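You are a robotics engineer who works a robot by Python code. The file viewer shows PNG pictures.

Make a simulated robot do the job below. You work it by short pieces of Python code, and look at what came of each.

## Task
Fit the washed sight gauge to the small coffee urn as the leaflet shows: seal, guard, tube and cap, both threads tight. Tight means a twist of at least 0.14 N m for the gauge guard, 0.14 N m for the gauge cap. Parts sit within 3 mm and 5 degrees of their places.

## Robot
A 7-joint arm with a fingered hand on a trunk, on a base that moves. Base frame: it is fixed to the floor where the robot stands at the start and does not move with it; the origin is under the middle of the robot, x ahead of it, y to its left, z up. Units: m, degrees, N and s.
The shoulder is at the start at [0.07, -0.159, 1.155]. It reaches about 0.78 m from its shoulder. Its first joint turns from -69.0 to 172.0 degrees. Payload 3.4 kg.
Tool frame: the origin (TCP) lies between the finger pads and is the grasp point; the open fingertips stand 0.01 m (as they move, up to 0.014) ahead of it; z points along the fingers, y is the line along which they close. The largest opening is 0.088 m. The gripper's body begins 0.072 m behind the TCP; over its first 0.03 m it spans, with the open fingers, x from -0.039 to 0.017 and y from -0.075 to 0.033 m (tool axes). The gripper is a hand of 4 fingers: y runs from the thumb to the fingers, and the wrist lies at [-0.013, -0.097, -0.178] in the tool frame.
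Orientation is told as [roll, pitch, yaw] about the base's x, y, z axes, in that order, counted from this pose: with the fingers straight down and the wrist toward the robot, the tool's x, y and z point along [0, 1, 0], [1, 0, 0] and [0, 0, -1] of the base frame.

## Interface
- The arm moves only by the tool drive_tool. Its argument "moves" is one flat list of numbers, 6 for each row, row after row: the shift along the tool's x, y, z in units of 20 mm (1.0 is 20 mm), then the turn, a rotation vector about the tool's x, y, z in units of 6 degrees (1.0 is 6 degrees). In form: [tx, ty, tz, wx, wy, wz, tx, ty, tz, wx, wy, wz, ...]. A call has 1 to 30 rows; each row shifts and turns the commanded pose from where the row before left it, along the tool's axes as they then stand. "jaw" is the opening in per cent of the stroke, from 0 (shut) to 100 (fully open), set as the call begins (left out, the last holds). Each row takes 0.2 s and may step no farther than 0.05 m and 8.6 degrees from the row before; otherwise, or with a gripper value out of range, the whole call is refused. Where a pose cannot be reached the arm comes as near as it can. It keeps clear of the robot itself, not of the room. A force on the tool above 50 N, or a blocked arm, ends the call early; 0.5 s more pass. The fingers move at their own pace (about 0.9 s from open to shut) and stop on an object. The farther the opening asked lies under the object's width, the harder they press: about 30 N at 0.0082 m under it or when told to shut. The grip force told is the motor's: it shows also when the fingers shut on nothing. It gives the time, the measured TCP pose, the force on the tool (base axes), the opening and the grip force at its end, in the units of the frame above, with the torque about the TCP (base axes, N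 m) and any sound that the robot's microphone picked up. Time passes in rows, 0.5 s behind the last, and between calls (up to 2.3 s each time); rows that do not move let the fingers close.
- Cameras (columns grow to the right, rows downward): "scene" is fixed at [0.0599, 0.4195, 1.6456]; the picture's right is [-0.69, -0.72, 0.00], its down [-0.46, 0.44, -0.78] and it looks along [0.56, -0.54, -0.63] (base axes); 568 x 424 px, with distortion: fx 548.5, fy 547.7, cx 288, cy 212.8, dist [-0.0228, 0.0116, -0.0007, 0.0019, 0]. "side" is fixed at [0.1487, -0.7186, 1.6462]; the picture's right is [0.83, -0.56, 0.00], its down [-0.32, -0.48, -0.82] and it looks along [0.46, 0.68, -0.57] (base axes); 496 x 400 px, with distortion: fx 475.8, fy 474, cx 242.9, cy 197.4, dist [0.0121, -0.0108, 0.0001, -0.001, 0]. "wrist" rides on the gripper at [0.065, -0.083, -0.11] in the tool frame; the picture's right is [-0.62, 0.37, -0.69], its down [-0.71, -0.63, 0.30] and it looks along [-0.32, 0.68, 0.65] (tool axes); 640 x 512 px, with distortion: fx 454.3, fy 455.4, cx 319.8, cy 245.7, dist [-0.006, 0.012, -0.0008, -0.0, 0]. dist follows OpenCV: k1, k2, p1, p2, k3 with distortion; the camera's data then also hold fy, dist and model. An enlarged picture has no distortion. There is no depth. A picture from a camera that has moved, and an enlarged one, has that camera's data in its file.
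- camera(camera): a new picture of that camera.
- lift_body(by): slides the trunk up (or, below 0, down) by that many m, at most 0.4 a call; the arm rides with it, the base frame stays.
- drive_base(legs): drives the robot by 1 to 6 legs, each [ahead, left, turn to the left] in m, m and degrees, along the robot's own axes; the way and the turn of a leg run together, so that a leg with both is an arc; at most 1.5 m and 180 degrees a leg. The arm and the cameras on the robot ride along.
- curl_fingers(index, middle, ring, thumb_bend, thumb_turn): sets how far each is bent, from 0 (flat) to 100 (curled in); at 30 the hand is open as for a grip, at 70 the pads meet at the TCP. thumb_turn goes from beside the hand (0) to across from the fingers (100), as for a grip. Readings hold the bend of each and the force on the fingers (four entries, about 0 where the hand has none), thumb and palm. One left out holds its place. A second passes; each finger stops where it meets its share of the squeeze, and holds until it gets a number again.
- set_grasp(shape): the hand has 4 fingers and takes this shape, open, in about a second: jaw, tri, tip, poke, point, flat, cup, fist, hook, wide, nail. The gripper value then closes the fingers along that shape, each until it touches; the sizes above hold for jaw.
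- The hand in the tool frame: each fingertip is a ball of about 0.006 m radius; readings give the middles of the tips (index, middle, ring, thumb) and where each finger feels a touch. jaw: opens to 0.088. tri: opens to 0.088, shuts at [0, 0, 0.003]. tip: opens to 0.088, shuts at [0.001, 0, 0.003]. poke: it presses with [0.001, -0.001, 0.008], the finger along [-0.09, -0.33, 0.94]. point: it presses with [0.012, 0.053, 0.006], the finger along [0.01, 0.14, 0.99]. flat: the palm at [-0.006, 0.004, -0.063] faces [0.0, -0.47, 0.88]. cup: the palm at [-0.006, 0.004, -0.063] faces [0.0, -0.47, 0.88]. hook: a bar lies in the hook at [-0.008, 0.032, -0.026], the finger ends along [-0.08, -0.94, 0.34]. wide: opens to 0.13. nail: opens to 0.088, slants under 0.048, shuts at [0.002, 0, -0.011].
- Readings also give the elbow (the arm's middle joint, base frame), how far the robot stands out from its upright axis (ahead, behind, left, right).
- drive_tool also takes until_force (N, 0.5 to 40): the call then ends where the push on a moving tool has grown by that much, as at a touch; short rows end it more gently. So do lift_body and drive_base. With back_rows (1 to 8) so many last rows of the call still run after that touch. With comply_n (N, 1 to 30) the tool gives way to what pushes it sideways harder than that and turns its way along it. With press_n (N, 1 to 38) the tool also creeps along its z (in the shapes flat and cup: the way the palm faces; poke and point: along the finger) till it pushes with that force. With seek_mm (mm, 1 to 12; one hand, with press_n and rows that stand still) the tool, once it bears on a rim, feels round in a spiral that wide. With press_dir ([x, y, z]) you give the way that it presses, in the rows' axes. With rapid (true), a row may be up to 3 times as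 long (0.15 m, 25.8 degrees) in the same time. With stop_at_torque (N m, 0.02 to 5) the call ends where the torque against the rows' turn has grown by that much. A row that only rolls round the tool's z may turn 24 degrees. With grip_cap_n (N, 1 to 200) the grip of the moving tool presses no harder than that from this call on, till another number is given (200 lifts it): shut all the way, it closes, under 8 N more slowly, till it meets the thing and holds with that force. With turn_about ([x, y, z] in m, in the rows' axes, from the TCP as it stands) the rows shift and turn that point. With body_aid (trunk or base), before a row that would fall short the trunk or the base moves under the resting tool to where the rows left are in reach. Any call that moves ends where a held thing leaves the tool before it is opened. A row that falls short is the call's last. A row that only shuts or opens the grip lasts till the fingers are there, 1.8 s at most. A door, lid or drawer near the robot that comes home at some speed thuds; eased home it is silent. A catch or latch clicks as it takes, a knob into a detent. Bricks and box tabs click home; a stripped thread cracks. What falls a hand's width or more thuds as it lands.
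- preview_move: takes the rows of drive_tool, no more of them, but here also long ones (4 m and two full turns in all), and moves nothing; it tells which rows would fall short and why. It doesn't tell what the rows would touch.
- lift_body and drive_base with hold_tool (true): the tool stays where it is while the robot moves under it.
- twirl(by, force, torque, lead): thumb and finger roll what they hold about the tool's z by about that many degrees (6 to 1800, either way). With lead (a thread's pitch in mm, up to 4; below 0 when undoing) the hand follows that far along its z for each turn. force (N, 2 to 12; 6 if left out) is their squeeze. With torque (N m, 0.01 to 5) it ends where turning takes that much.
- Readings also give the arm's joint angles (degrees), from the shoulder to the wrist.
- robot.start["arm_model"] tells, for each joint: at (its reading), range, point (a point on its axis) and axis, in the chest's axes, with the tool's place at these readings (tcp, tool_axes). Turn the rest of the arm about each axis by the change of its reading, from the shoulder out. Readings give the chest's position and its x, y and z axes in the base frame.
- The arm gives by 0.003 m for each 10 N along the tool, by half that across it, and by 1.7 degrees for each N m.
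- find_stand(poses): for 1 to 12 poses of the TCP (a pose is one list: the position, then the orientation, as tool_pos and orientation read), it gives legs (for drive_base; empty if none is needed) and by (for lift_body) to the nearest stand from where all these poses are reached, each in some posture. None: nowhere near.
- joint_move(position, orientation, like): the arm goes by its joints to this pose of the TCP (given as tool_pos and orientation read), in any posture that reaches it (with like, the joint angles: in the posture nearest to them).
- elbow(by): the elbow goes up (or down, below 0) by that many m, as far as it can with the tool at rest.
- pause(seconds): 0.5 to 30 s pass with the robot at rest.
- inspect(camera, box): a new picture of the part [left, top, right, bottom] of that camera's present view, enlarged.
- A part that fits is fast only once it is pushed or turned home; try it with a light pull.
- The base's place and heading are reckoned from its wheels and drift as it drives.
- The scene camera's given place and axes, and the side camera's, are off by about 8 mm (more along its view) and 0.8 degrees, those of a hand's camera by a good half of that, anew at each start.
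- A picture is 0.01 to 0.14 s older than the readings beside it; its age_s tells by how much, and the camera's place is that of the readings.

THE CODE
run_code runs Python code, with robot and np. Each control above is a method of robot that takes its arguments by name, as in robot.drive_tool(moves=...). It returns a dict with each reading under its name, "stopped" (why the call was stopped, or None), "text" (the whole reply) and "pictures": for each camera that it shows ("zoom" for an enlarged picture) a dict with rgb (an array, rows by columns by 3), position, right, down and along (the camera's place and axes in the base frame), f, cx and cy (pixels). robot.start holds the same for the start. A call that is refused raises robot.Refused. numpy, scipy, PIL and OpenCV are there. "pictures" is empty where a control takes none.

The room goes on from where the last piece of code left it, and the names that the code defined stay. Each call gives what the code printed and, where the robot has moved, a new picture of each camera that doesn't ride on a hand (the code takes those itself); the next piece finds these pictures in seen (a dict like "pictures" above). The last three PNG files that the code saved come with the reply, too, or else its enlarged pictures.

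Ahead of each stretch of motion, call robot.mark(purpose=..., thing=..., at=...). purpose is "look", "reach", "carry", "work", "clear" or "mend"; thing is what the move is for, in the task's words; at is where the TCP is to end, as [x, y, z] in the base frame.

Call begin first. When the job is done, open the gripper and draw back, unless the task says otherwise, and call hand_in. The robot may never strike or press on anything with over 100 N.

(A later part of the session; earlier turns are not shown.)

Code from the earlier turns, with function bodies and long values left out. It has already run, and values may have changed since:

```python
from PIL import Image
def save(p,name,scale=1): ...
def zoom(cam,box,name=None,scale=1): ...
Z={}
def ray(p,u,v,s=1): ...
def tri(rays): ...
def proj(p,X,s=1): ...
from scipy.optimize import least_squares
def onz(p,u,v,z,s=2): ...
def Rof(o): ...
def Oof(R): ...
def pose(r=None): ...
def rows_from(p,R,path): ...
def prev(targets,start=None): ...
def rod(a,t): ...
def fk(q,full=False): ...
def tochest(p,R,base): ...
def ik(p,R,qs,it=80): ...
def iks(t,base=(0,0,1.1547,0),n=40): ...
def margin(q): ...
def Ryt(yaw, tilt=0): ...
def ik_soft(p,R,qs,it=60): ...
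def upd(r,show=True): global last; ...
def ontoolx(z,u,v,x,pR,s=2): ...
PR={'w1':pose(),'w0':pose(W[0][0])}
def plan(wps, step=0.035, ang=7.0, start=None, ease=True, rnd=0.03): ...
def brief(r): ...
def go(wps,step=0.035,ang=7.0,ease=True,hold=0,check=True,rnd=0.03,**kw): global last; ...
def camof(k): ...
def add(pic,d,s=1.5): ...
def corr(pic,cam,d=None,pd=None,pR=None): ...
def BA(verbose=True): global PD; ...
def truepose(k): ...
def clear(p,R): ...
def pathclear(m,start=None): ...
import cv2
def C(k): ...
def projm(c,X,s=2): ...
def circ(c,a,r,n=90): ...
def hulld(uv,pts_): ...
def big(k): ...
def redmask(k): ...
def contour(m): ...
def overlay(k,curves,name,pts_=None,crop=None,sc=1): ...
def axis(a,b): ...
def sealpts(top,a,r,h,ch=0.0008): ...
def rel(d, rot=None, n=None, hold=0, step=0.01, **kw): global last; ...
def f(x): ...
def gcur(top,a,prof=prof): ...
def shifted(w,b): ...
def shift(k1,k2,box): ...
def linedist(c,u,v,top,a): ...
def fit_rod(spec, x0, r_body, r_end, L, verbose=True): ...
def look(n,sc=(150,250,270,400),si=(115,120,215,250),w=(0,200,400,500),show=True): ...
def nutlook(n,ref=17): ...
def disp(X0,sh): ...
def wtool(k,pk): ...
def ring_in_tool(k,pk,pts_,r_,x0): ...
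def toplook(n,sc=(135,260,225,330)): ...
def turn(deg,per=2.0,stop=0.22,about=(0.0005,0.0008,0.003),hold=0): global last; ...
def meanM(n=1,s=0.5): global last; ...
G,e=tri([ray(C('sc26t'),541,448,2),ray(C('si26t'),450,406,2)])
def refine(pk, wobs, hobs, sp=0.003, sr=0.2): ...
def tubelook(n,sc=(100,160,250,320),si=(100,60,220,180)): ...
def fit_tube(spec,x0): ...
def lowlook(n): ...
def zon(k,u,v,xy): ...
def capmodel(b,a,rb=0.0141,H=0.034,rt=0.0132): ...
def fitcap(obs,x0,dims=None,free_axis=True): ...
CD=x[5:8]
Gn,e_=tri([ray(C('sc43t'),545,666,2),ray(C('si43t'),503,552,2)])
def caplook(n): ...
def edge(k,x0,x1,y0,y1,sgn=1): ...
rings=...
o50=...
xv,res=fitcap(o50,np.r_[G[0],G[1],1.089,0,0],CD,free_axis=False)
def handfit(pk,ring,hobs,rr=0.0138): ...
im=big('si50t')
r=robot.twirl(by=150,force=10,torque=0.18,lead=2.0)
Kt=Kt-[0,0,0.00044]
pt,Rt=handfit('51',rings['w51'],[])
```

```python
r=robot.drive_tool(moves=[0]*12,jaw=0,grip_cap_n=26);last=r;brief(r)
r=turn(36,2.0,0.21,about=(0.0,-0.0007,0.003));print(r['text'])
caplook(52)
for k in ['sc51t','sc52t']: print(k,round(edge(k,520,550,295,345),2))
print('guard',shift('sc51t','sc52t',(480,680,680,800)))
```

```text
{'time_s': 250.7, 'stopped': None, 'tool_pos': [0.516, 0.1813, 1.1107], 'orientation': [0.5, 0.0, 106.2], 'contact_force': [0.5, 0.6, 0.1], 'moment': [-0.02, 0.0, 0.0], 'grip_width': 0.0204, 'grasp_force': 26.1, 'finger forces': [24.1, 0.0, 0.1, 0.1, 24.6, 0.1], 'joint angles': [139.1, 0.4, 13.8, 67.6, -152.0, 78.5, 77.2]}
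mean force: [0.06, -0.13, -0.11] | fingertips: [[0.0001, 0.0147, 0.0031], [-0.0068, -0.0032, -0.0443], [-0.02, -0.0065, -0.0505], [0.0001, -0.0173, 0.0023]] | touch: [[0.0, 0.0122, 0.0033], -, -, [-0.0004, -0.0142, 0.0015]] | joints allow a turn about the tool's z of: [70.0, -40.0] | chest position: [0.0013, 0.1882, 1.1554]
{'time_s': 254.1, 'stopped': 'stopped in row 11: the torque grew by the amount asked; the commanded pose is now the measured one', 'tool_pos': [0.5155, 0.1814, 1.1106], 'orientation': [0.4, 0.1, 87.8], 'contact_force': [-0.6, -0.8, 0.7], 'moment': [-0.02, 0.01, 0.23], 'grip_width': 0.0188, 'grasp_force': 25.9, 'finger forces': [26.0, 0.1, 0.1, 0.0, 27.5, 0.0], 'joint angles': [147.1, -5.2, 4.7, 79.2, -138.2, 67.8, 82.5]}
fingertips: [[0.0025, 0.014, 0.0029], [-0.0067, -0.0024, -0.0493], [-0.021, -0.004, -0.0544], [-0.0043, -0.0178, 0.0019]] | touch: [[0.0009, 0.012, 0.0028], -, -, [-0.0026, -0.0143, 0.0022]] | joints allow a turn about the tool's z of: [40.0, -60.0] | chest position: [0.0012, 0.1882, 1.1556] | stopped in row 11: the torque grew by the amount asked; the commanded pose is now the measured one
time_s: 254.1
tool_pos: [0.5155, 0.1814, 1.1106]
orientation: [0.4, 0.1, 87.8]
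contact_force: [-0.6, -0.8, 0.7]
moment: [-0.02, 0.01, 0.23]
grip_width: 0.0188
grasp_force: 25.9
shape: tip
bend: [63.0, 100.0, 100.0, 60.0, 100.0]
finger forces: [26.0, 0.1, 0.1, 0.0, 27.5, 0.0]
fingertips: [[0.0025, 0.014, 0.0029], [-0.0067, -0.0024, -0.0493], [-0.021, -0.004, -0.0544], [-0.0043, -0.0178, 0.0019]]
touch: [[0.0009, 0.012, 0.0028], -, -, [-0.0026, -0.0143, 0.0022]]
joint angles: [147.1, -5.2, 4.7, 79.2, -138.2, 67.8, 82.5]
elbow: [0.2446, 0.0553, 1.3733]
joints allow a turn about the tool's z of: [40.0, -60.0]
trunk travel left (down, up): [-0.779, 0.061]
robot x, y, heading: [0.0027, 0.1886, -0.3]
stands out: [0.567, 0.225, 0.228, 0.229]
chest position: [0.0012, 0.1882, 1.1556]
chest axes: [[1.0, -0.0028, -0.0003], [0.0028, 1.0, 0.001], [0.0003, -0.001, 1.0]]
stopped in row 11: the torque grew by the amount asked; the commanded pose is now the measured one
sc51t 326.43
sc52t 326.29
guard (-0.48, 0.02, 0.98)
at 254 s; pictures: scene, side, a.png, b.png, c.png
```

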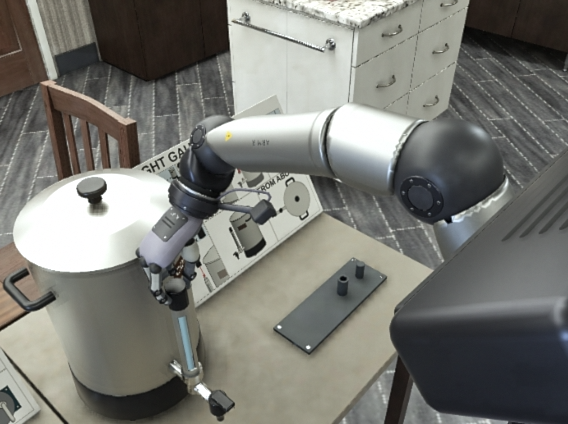

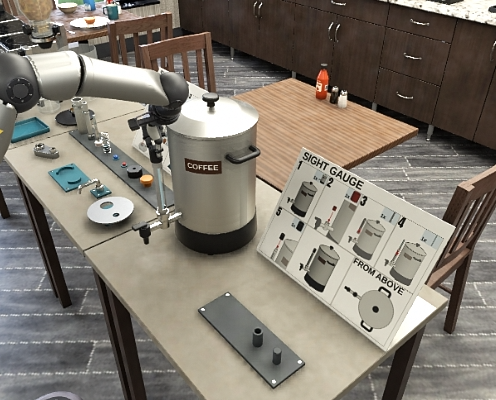

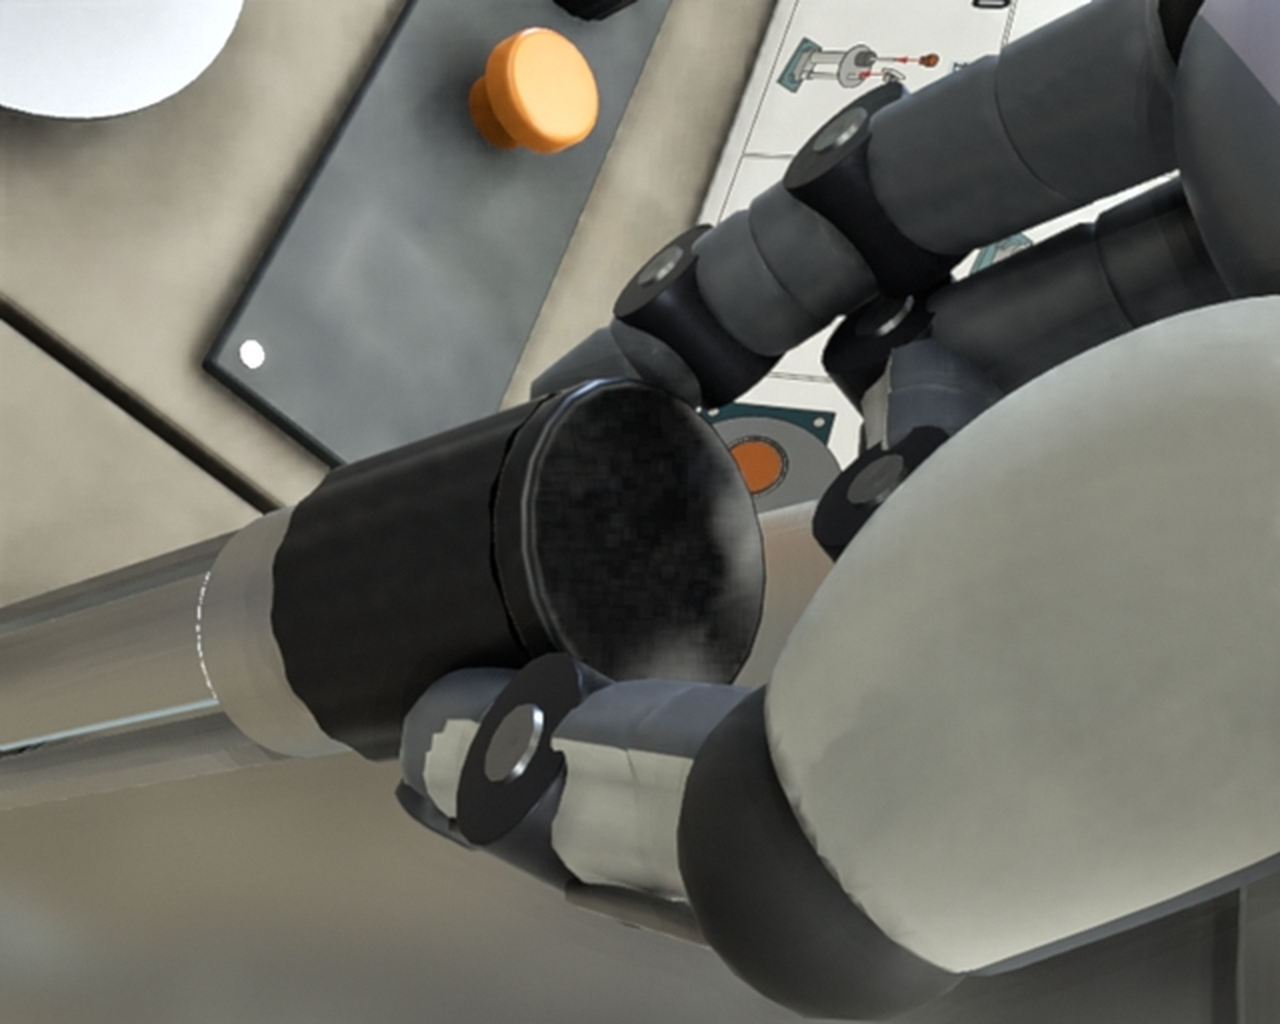

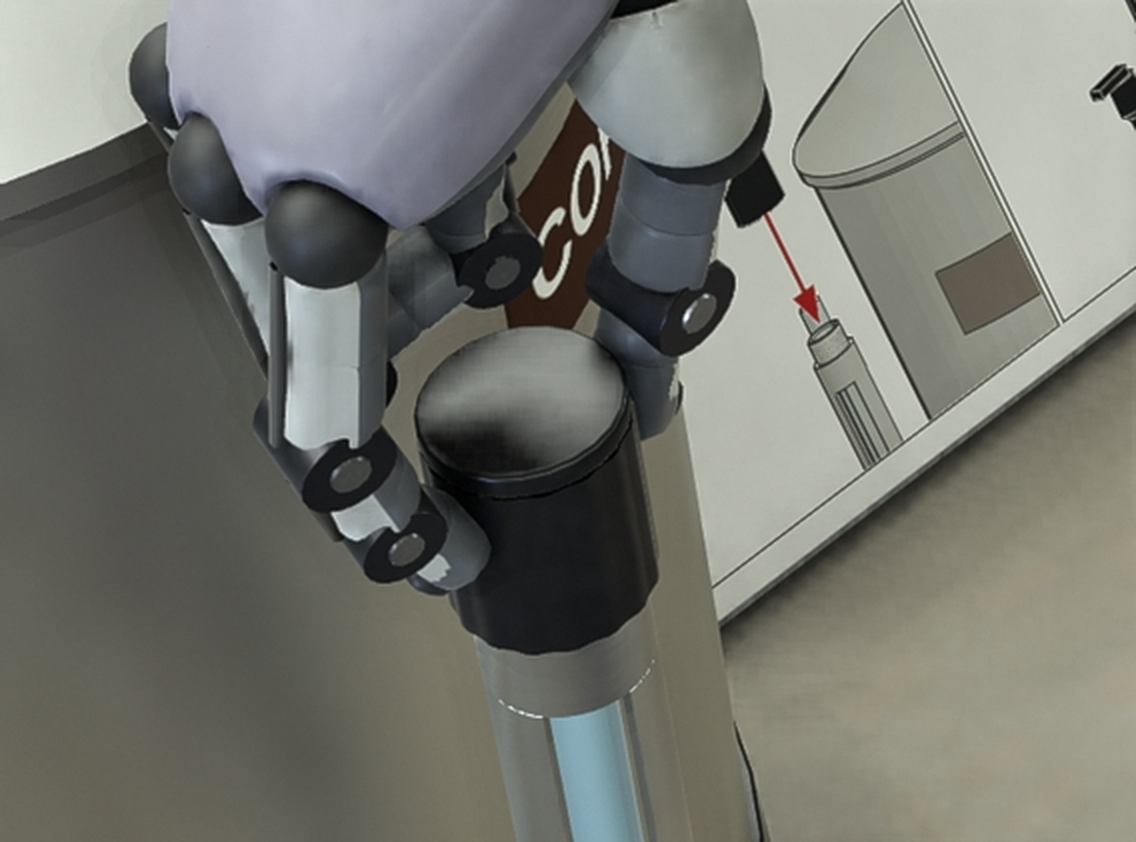

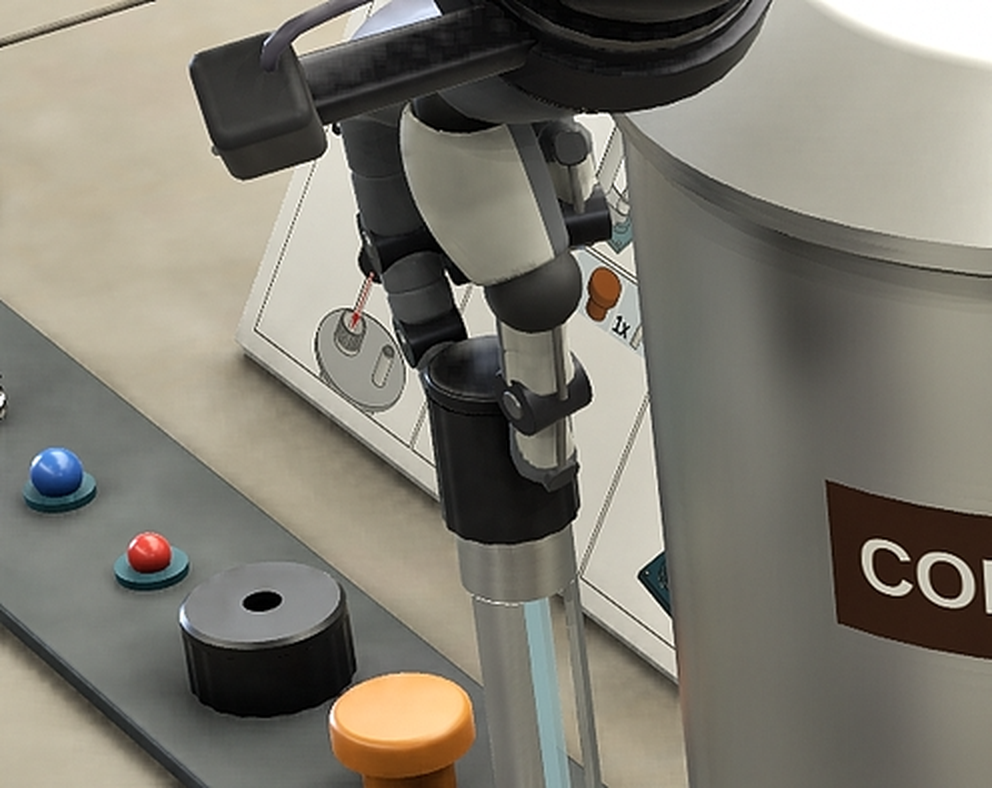

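```python
pa,Ra=pose()
end=np.array([0.43,0.04,1.19])
robot.mark(purpose='clear',thing='gauge cap',at=[0.43,0.04,1.19])
m=[0.0]*18+plan([(pa+[0,0,0.05],Ra),(end,Ryt(75,0))],0.025,7.0,rnd=0.018)
pv=robot.preview_move(moves=m);print(pv['text'],pathclear(m))
if 'every row is in reach' in pv['text']:
    r=robot.drive_tool(moves=m,jaw=55);last=r;print(r['text'])
    Z['scF']=zoom('scene',[120,265,280,424],'b.png',2)
    Z['siF']=zoom('side',[110,125,230,255],'c.png',2)
    Z['wF']=zoom('wrist',[0,0,640,512],'a.png',1)
```

```text
would fall short: row 14 (row 14: the arm would meet the robot's body; short by 0.007 m and 1.0 degrees; another posture of the arm reaches the last pose; with body_aid the robot looks for a place from which the rows are in reach)
fingertips at the last pose, as now bent (base frame): [[0.431, 0.056, 1.188], [0.435, 0.038, 1.24], [0.448, 0.032, 1.246], [0.428, 0.023, 1.189]] {'urn': 0.009, 'handle': 0.115}
at 254 s; pictures: scene, side
```

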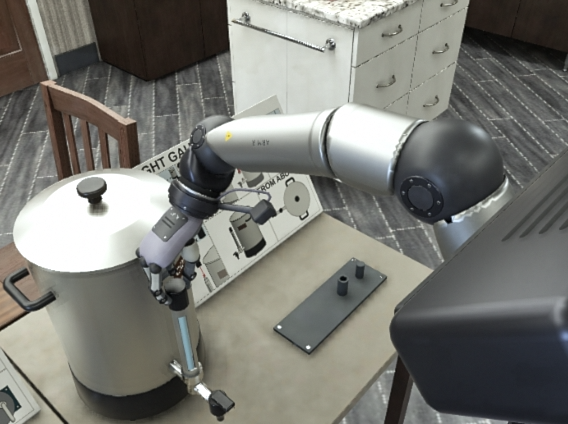

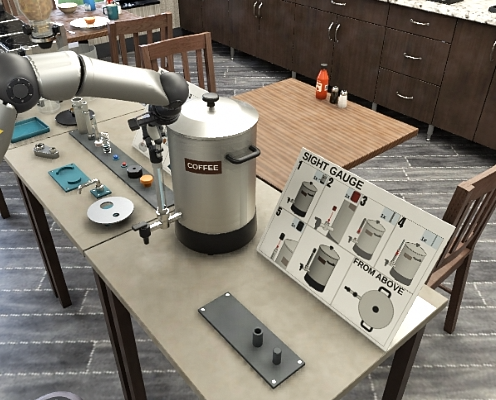

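```python
pa,Ra=pose()
for end,yw in [([0.46,0.03,1.18],85),([0.47,0.03,1.17],88),([0.48,0.02,1.17],88)]:
    m=[0.0]*18+plan([(pa+[0,0,0.05],Ra),(np.array(end),Ryt(yw,0))],0.025,7.0,rnd=0.018)
    pv=robot.preview_move(moves=m);print(end,pv['text'],pathclear(m))
    if 'every row is in reach' in pv['text']:
        robot.mark(purpose='clear',thing='gauge cap',at=end)
        r=robot.drive_tool(moves=m,jaw=55);last=r;print(r['text'])
        Z['scF']=zoom('scene',[120,265,280,424],'b.png',2)
        Z['siF']=zoom('side',[110,125,230,255],'c.png',2)
        Z['wF']=zoom('wrist',[0,0,640,512],'a.png',1)
        break
```

```text
[0.46, 0.03, 1.18] every row is in reach
fingertips at the last pose, as now bent (base frame): [[0.458, 0.045, 1.178], [0.466, 0.029, 1.23], [0.479, 0.026, 1.236], [0.461, 0.013, 1.179]] {'urn': 0.009, 'handle': 0.115}
time_s: 258.2
tool_pos: [0.4583, 0.0313, 1.1805]
orientation: [-0.1, 0.1, 84.9]
contact_force: [0.6, 0.2, -0.7]
moment: [0.01, 0.0, 0.0]
grip_width: 0.048
grasp_force: 0.1
shape: tip
bend: [48.0, 93.0, 95.0, 50.0, 100.0]
finger forces: [0.0, 0.0, 0.1, 0.1, 0.1, 0.0]
fingertips: [[0.0001, 0.0305, 0.0034], [-0.0074, -0.0044, -0.0403], [-0.0205, -0.0056, -0.0472], [-0.0009, -0.0317, 0.0018]]
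joint angles: [160.8, -1.1, -18.2, 87.9, -137.1, 85.4, 69.5]
elbow: [0.1854, 0.0256, 1.4092]
joints allow a turn about the tool's z of: [20.0, -60.0]
trunk travel left (down, up): [-0.779, 0.061]
robot x, y, heading: [0.0027, 0.1886, -0.3]
stands out: [0.513, 0.225, 0.228, 0.313]
chest position: [0.0014, 0.1881, 1.1553]
chest axes: [[1.0, -0.0027, -0.0005], [0.0027, 1.0, 0.001], [0.0005, -0.001, 1.0]]
at 258 s; pictures: scene, side, b.png, c.png, a.png
```

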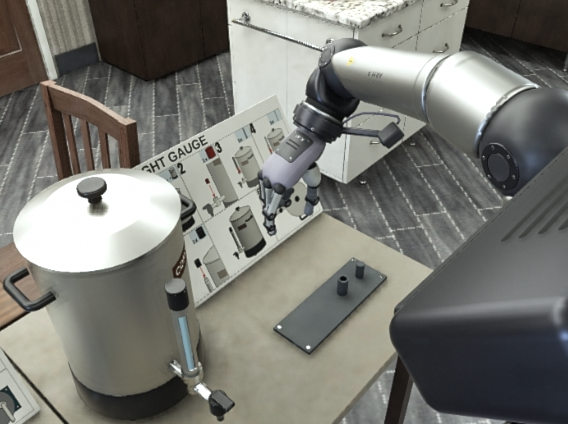

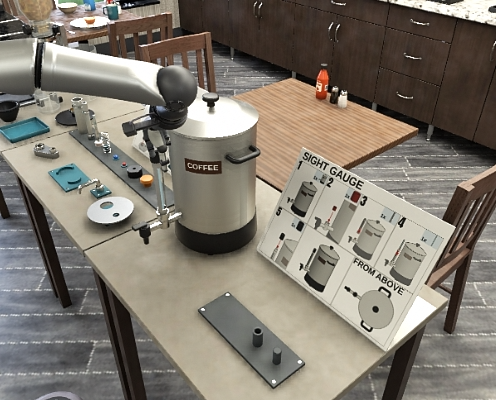

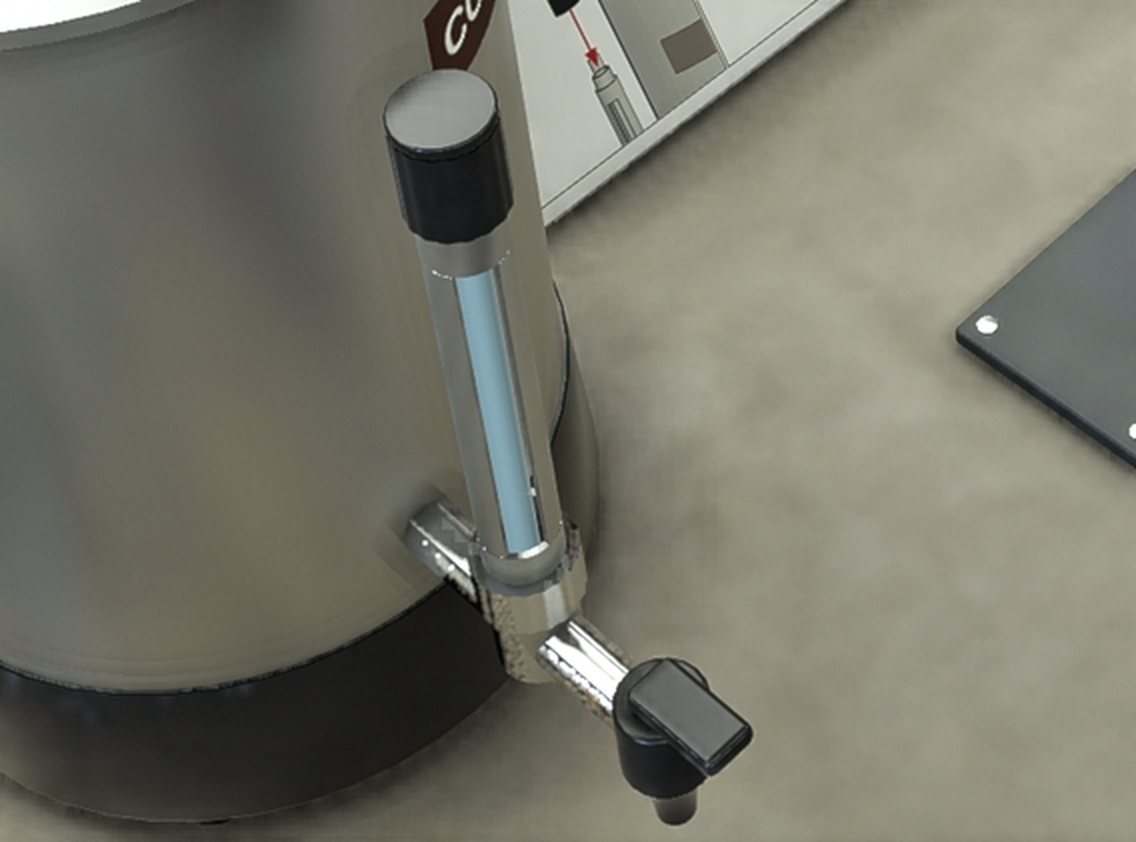

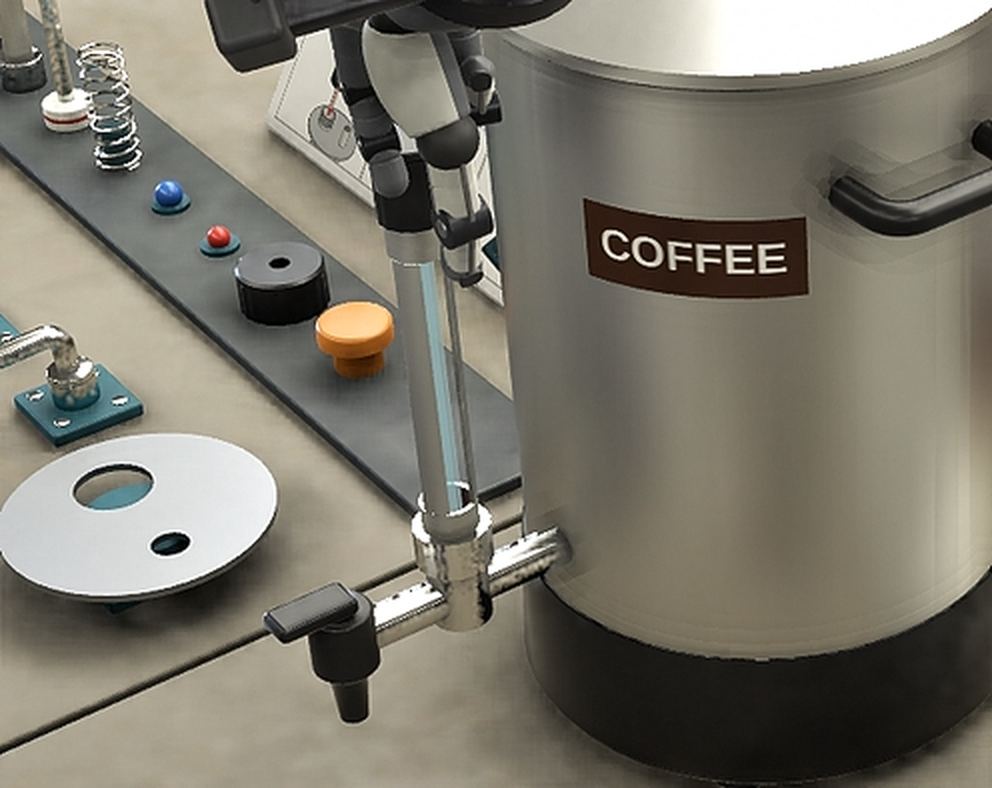

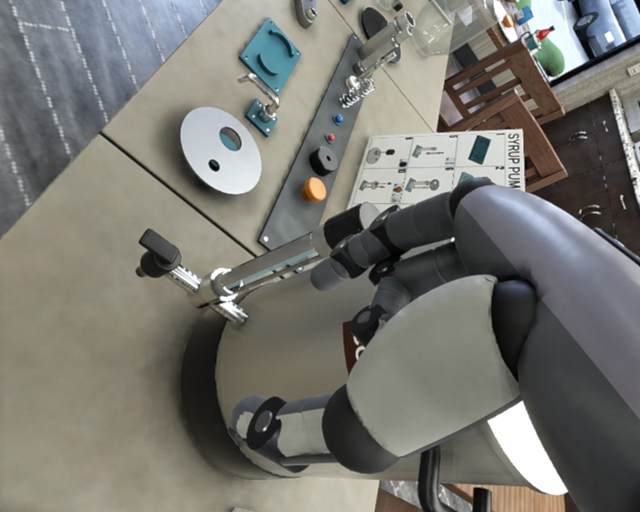

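```python
Z['sc53t']=zoom('scene',[125,245,235,330])
print('cap top edge',[round(edge(k,520,550,295,345),2) for k in ['sc52t','sc53t']],'guard since before the cap',shift('sc44t','sc53t',(480,680,680,800)))
out=[]
for cam in ['scene','side']:
    a_=robot.start['pictures'][cam]['rgb'];b_=robot.camera(camera=cam)['pictures'][cam]['rgb']
    d_=np.clip(np.abs(a_.astype(int)-b_.astype(int))*3,0,255).astype(np.uint8)
    Image.fromarray(np.hstack([a_,b_,d_])).save('a.png' if cam=='scene' else 'b.png')
```

```text
cap top edge [np.float64(326.29), np.float64(326.4)] guard since before the cap (-0.34, 0.08, 0.981)
at 258 s; pictures: a.png, b.png
```

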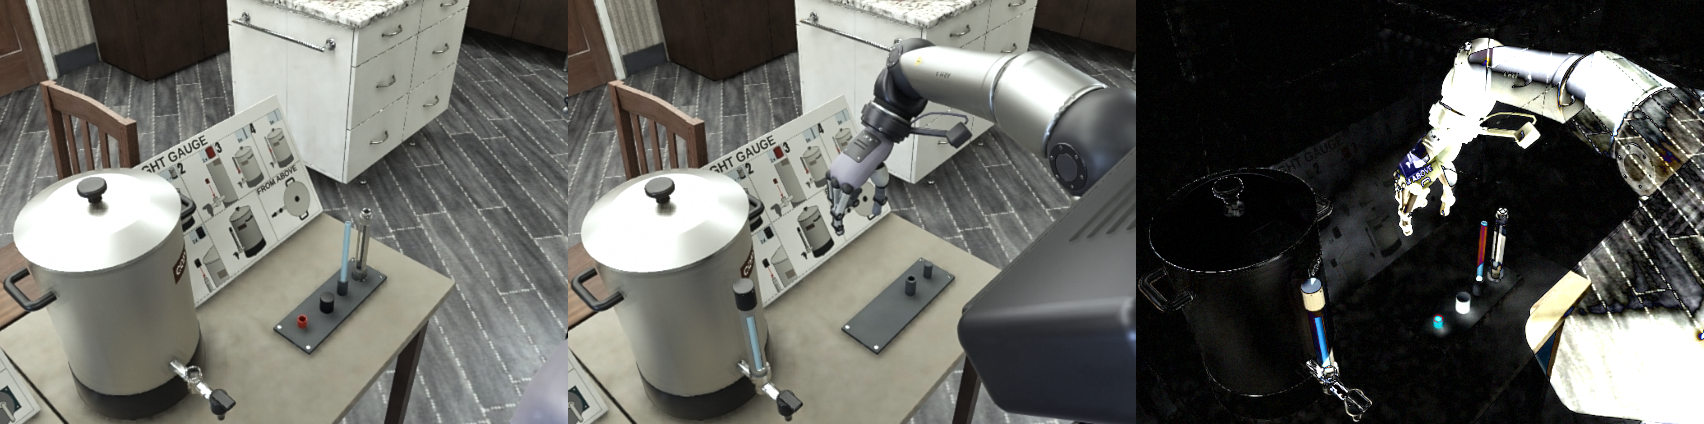

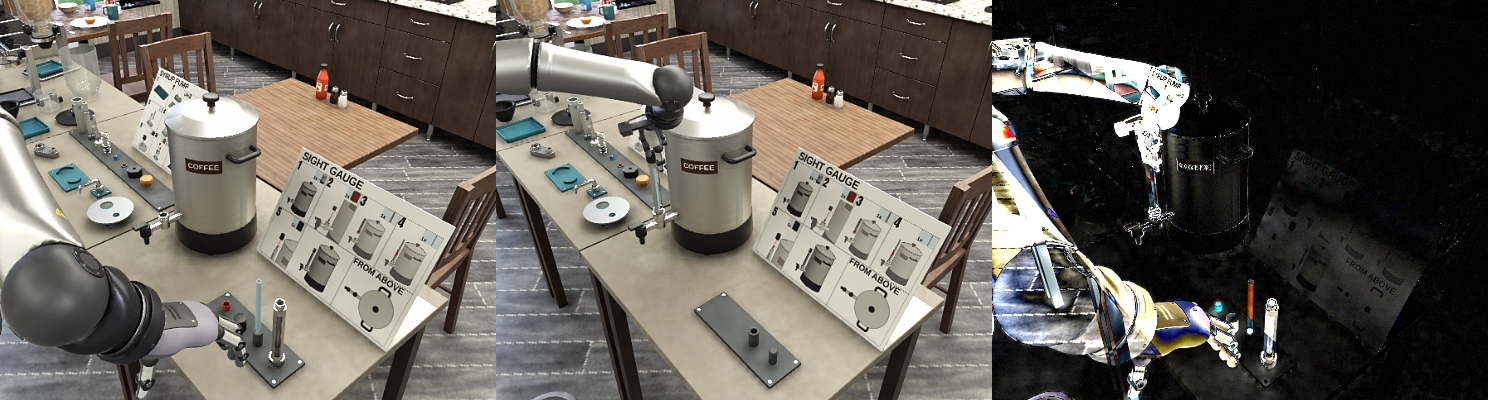

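Request:
hand_in()

```text
Handed in.
```

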